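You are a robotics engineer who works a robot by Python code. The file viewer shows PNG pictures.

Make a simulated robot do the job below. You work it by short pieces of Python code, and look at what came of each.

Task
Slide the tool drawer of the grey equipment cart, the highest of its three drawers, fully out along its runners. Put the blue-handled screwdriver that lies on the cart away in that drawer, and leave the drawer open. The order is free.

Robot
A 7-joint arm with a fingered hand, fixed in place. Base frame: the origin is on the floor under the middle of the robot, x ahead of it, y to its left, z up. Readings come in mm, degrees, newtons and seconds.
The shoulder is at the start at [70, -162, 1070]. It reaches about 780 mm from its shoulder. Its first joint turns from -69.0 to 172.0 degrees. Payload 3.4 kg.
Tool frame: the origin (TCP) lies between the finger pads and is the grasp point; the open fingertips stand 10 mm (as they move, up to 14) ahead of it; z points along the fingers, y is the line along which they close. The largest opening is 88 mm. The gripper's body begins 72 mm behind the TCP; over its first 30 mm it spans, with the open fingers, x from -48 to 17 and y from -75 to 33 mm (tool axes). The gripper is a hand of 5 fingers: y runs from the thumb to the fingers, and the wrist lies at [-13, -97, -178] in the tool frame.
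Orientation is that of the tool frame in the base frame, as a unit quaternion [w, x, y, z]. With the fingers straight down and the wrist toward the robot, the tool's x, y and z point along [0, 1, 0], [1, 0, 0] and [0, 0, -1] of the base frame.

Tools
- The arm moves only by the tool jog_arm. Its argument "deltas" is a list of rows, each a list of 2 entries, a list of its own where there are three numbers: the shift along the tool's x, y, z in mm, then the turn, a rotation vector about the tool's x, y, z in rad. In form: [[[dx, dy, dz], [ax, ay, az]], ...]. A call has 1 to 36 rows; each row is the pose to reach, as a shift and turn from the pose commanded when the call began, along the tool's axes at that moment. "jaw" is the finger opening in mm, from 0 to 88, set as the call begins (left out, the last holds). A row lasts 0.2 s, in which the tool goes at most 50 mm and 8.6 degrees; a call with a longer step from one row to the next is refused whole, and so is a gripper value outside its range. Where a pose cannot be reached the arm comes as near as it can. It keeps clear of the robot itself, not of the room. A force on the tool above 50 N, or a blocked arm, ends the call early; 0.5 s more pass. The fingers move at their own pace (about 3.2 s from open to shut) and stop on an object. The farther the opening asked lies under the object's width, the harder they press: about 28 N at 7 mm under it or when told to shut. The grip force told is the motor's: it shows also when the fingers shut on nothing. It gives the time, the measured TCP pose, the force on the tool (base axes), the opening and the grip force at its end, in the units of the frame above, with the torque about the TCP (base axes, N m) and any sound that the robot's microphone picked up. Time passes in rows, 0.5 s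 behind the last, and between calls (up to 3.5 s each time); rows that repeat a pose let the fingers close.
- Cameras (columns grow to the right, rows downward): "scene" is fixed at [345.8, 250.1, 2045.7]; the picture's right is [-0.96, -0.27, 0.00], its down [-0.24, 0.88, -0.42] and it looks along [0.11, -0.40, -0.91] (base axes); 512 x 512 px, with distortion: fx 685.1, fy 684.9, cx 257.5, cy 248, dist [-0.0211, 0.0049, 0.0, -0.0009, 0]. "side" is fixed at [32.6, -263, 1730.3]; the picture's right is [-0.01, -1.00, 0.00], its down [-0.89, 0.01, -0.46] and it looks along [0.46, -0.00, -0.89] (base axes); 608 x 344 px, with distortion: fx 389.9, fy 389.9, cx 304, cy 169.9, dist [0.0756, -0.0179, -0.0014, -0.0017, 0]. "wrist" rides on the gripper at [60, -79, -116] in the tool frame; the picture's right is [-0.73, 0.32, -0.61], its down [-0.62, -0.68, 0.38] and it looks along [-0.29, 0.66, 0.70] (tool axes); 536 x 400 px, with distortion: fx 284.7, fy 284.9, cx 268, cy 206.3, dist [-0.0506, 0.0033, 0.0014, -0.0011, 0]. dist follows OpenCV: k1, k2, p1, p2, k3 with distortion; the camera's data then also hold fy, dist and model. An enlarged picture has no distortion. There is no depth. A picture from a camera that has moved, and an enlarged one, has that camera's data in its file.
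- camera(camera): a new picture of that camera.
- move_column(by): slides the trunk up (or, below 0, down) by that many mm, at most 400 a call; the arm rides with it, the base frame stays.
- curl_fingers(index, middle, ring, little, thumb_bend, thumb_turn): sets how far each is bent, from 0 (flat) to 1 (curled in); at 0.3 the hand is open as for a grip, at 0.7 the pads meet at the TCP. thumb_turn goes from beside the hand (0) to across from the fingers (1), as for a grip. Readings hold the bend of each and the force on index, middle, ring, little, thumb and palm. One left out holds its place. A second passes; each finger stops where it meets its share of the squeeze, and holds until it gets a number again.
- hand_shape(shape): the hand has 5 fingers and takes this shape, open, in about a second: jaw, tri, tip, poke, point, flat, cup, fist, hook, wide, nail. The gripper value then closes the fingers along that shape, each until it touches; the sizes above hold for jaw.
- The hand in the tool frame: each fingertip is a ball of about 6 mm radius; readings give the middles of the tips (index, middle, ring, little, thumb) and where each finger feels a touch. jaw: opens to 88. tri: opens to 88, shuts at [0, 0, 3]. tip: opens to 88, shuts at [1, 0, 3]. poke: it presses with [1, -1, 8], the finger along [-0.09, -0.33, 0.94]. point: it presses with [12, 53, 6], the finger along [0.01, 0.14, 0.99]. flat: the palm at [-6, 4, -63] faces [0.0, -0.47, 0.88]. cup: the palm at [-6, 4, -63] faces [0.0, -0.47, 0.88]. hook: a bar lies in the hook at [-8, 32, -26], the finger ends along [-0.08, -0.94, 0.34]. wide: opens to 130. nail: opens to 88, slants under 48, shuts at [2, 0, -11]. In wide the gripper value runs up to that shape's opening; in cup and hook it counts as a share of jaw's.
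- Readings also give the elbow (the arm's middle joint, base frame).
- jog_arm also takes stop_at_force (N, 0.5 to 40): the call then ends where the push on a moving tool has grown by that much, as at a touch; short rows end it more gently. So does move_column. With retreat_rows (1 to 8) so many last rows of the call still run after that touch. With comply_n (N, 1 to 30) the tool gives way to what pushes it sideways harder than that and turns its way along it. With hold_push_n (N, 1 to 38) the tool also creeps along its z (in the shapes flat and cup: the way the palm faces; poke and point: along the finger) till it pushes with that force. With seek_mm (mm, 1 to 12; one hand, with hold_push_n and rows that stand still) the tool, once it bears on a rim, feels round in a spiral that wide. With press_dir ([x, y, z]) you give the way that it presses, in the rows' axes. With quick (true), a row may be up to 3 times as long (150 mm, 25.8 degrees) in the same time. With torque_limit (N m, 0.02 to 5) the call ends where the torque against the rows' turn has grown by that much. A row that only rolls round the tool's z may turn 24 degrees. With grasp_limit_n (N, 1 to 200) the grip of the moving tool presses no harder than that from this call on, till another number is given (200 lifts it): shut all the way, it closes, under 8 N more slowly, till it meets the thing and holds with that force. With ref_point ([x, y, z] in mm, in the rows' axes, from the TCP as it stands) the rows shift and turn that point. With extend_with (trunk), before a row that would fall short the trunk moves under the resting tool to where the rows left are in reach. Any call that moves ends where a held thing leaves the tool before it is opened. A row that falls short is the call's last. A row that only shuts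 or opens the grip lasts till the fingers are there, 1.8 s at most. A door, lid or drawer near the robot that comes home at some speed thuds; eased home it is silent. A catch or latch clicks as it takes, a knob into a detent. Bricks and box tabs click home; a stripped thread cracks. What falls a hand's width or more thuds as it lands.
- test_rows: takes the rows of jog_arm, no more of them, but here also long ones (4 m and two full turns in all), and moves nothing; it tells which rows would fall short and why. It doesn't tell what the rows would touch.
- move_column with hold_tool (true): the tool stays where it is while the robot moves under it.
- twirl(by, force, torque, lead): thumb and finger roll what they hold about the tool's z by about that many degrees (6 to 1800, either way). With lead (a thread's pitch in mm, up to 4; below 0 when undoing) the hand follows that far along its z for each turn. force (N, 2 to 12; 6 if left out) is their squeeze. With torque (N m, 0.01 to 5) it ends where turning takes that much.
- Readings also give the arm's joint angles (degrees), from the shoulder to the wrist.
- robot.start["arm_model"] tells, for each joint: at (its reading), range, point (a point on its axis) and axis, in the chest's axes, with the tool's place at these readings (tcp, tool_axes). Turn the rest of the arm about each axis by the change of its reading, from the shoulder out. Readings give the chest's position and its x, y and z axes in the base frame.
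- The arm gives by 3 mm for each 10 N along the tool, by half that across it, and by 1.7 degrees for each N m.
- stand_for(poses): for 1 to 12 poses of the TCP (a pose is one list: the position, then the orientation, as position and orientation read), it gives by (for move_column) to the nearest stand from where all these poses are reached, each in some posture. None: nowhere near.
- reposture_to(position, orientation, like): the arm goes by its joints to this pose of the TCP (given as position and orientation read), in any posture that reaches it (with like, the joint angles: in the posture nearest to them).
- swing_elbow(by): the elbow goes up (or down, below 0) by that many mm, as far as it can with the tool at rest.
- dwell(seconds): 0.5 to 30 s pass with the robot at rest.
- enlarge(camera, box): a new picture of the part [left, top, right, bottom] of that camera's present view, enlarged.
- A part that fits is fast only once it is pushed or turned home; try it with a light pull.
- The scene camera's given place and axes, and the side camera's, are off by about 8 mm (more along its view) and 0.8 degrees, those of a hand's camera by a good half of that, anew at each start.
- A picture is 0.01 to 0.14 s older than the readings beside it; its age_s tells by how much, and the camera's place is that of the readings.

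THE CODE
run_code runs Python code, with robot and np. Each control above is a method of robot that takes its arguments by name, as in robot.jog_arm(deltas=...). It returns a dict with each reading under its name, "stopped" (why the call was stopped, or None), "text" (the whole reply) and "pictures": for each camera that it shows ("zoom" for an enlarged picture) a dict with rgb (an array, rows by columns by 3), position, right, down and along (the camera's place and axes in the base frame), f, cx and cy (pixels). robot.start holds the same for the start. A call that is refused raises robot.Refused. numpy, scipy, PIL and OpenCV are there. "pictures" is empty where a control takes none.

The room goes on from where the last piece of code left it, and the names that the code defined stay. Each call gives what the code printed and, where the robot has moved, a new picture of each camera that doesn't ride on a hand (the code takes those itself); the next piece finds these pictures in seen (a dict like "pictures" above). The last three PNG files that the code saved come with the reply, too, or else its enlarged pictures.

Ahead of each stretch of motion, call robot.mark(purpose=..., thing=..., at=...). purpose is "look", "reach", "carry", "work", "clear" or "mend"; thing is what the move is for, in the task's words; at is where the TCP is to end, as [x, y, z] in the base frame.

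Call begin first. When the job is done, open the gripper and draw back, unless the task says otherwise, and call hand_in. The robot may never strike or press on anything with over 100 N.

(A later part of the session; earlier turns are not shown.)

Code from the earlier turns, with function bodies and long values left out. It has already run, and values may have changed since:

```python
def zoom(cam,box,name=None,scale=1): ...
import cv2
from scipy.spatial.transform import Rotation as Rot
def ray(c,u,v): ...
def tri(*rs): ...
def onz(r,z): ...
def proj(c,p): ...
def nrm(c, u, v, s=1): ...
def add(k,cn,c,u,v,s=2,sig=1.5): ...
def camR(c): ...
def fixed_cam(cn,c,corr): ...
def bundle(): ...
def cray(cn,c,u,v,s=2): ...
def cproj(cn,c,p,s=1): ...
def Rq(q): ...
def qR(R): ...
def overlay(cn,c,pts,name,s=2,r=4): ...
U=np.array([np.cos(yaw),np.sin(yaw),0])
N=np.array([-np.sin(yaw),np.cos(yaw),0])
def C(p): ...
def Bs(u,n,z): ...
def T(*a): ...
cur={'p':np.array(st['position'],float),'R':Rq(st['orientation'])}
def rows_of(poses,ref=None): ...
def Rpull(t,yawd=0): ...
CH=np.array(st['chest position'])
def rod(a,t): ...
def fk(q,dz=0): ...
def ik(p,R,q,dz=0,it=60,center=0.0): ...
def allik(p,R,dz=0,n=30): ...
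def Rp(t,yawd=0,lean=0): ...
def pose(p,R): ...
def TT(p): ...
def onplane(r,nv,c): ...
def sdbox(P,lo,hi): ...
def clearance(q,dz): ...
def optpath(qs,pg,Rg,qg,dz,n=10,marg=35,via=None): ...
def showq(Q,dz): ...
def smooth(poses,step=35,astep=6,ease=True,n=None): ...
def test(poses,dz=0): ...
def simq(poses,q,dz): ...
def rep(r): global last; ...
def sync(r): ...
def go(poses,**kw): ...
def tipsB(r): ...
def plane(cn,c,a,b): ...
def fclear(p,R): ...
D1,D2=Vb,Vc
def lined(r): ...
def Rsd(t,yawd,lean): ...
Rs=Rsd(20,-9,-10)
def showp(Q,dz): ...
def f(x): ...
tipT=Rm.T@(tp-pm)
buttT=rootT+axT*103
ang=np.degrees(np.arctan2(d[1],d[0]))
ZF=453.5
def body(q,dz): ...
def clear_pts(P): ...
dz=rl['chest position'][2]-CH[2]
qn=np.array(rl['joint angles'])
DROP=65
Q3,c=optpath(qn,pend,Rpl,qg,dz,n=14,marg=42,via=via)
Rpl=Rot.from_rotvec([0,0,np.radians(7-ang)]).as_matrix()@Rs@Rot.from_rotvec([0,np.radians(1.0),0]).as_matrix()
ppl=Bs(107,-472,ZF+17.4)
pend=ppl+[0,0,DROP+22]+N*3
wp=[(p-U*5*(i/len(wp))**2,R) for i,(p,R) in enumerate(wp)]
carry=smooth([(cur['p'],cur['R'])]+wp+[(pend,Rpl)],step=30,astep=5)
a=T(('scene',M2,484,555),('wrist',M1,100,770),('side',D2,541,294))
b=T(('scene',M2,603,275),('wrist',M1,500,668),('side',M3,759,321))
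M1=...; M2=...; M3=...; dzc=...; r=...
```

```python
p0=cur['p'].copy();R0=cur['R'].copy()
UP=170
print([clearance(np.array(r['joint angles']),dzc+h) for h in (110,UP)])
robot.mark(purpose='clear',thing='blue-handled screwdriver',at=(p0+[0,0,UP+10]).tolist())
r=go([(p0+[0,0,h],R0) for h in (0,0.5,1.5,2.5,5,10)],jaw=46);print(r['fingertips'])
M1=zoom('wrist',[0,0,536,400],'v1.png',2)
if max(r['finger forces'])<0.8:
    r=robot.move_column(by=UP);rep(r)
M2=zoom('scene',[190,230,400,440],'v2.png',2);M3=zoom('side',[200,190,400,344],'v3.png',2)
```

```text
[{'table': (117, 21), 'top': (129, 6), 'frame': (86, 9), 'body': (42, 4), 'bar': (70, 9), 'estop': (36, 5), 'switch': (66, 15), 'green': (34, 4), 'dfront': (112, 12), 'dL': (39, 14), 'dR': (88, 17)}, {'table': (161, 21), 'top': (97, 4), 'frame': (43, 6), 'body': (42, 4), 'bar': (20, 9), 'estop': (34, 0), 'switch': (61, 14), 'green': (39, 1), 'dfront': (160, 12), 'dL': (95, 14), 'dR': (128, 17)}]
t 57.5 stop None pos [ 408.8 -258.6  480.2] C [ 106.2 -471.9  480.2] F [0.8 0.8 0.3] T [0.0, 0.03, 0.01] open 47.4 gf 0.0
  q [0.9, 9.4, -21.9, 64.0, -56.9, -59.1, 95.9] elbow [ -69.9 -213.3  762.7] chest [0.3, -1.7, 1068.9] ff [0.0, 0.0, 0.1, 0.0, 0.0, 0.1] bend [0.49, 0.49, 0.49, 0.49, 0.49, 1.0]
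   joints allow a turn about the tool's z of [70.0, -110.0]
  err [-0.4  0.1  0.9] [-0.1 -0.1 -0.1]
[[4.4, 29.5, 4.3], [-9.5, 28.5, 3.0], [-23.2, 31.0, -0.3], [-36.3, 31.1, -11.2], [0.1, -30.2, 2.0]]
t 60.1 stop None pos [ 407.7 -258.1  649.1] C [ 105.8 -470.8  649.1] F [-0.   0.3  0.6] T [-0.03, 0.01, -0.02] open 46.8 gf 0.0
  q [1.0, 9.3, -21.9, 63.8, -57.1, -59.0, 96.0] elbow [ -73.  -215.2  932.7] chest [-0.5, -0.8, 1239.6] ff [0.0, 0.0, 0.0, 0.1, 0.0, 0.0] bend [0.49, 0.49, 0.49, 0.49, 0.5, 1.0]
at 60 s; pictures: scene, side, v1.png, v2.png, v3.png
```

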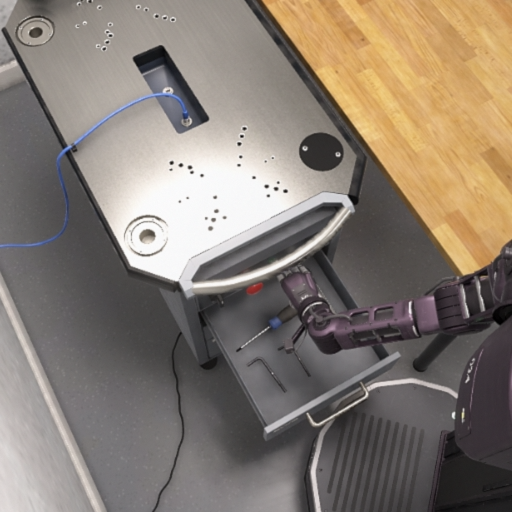

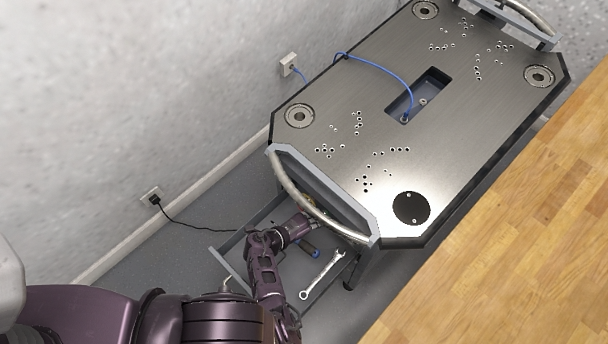

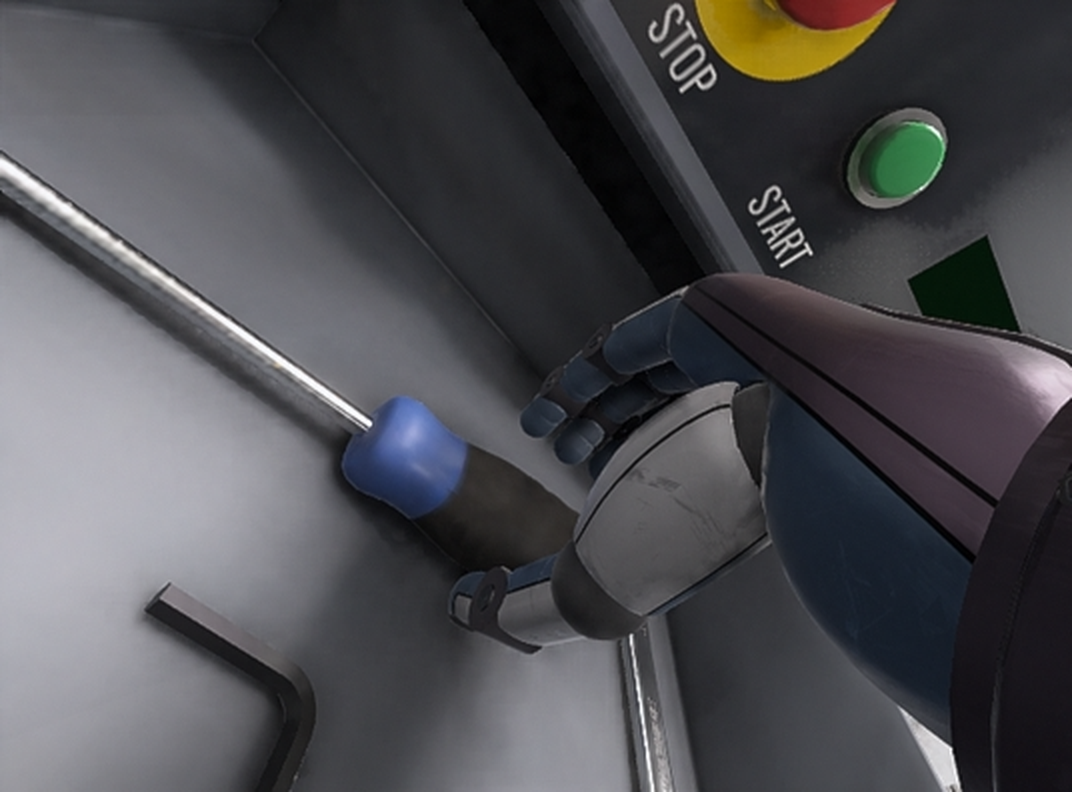

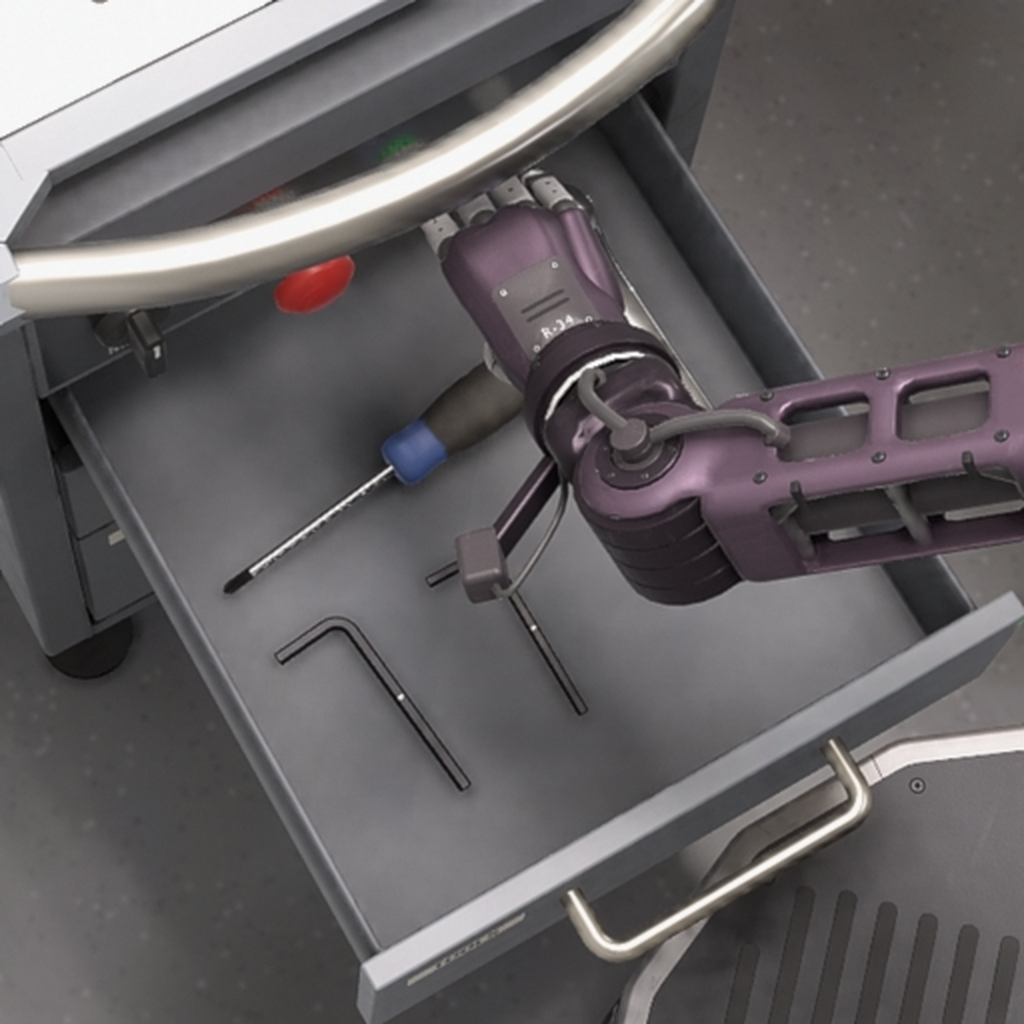

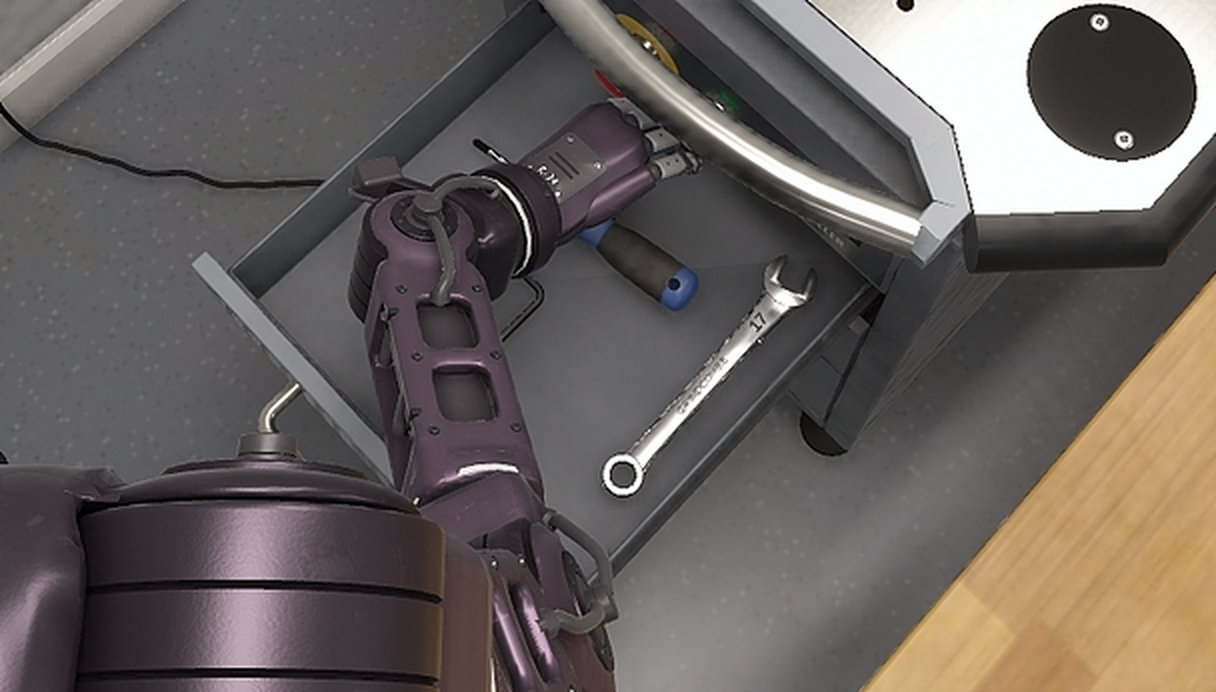

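```python
sync(r)
pb=Bs(105,-350,695)
back=smooth([(cur['p'],cur['R']),(Bs(105,-420,658),cur['R']),(pb,cur['R'])],step=30)
tx=test(back);print(tx)
if tx.startswith('every'):
    robot.mark(purpose='clear',thing='tool drawer',at=pb.tolist())
    r=go(back,jaw=88)
M1=zoom('wrist',[0,0,536,400],'v1.png',2);M2=zoom('scene',[190,230,400,440],'v2.png',2);M3=zoom('side',[200,190,400,344],'v3.png',2)
g=lambda z:cv2.cvtColor(z['rgb'],cv2.COLOR_RGB2GRAY).astype(np.float32)
m=cv2.matchTemplate(g(M2)[290:350,120:200],g(D1)[300:340,130:190],cv2.TM_CCOEFF_NORMED);print('drawer shift px',np.array(cv2.minMaxLoc(m)[3])-10)
```

```text
every row is in reach
t 61.9 stop None pos [ 322.5 -174.   696.6] C [ 105.  -351.1  696.6] F [-0.1  0.8  0.9] T [0.03, 0.03, -0.03] open 87.2 gf 0.1
  q [-15.8, 3.9, -26.5, 88.7, -64.3, -72.6, 89.5] elbow [-109.8 -127.3  935.2] chest [-1.4, -1.5, 1240.0] ff [0.0, 0.0, 0.1, 0.1, 0.1, 0.0] bend [0.3, 0.31, 0.3, 0.34, 0.3, 0.97]
   joints allow a turn about the tool's z of [20.0, -280.0]
  err [ 0.8 -0.8  1.6] [-0.2  0.1  0. ]
drawer shift px [0 0]
at 62 s; pictures: scene, side, v1.png, v2.png, v3.png
```

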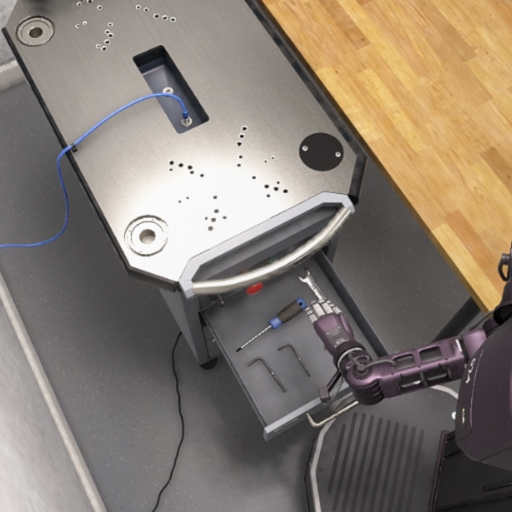

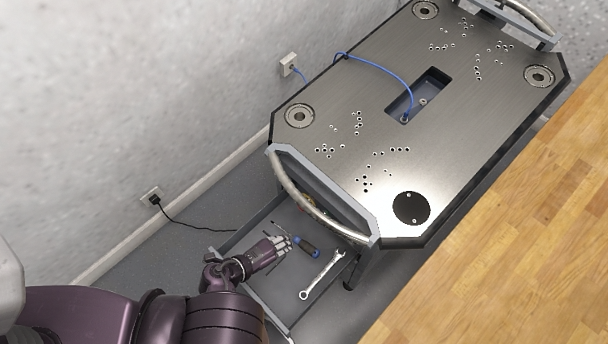

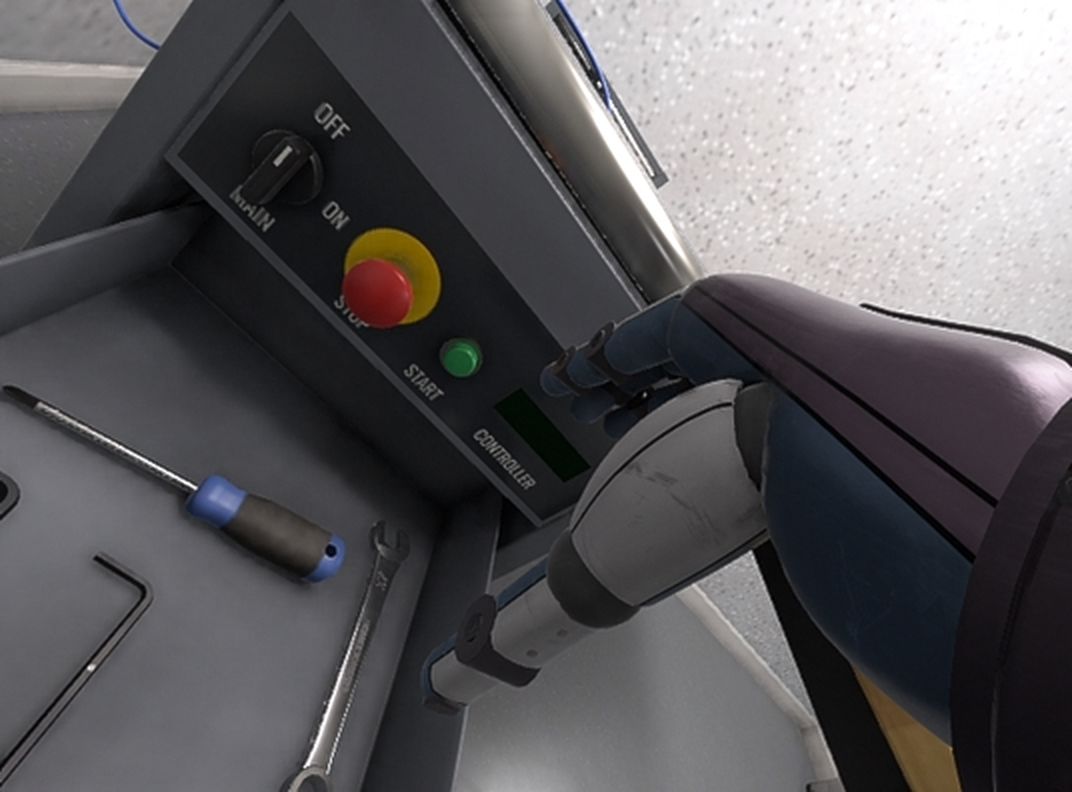

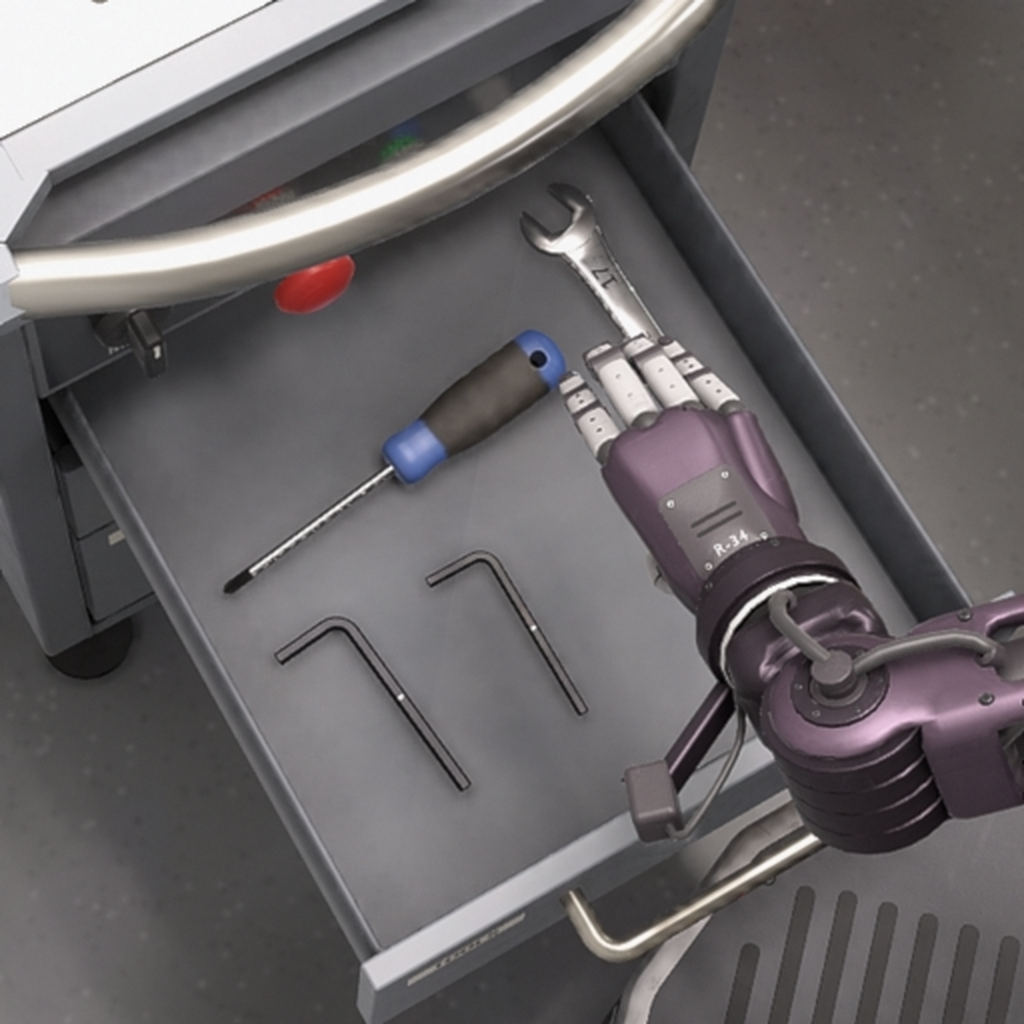

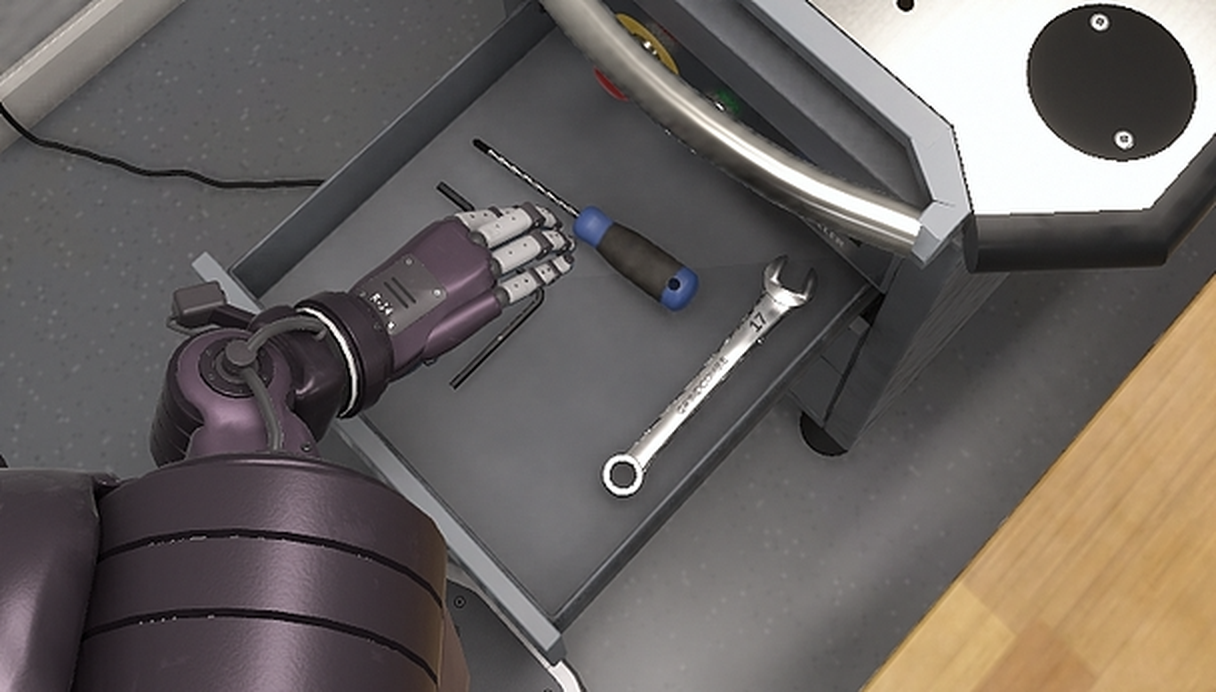

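Request:
hand_in()

```text
Handed in.
```

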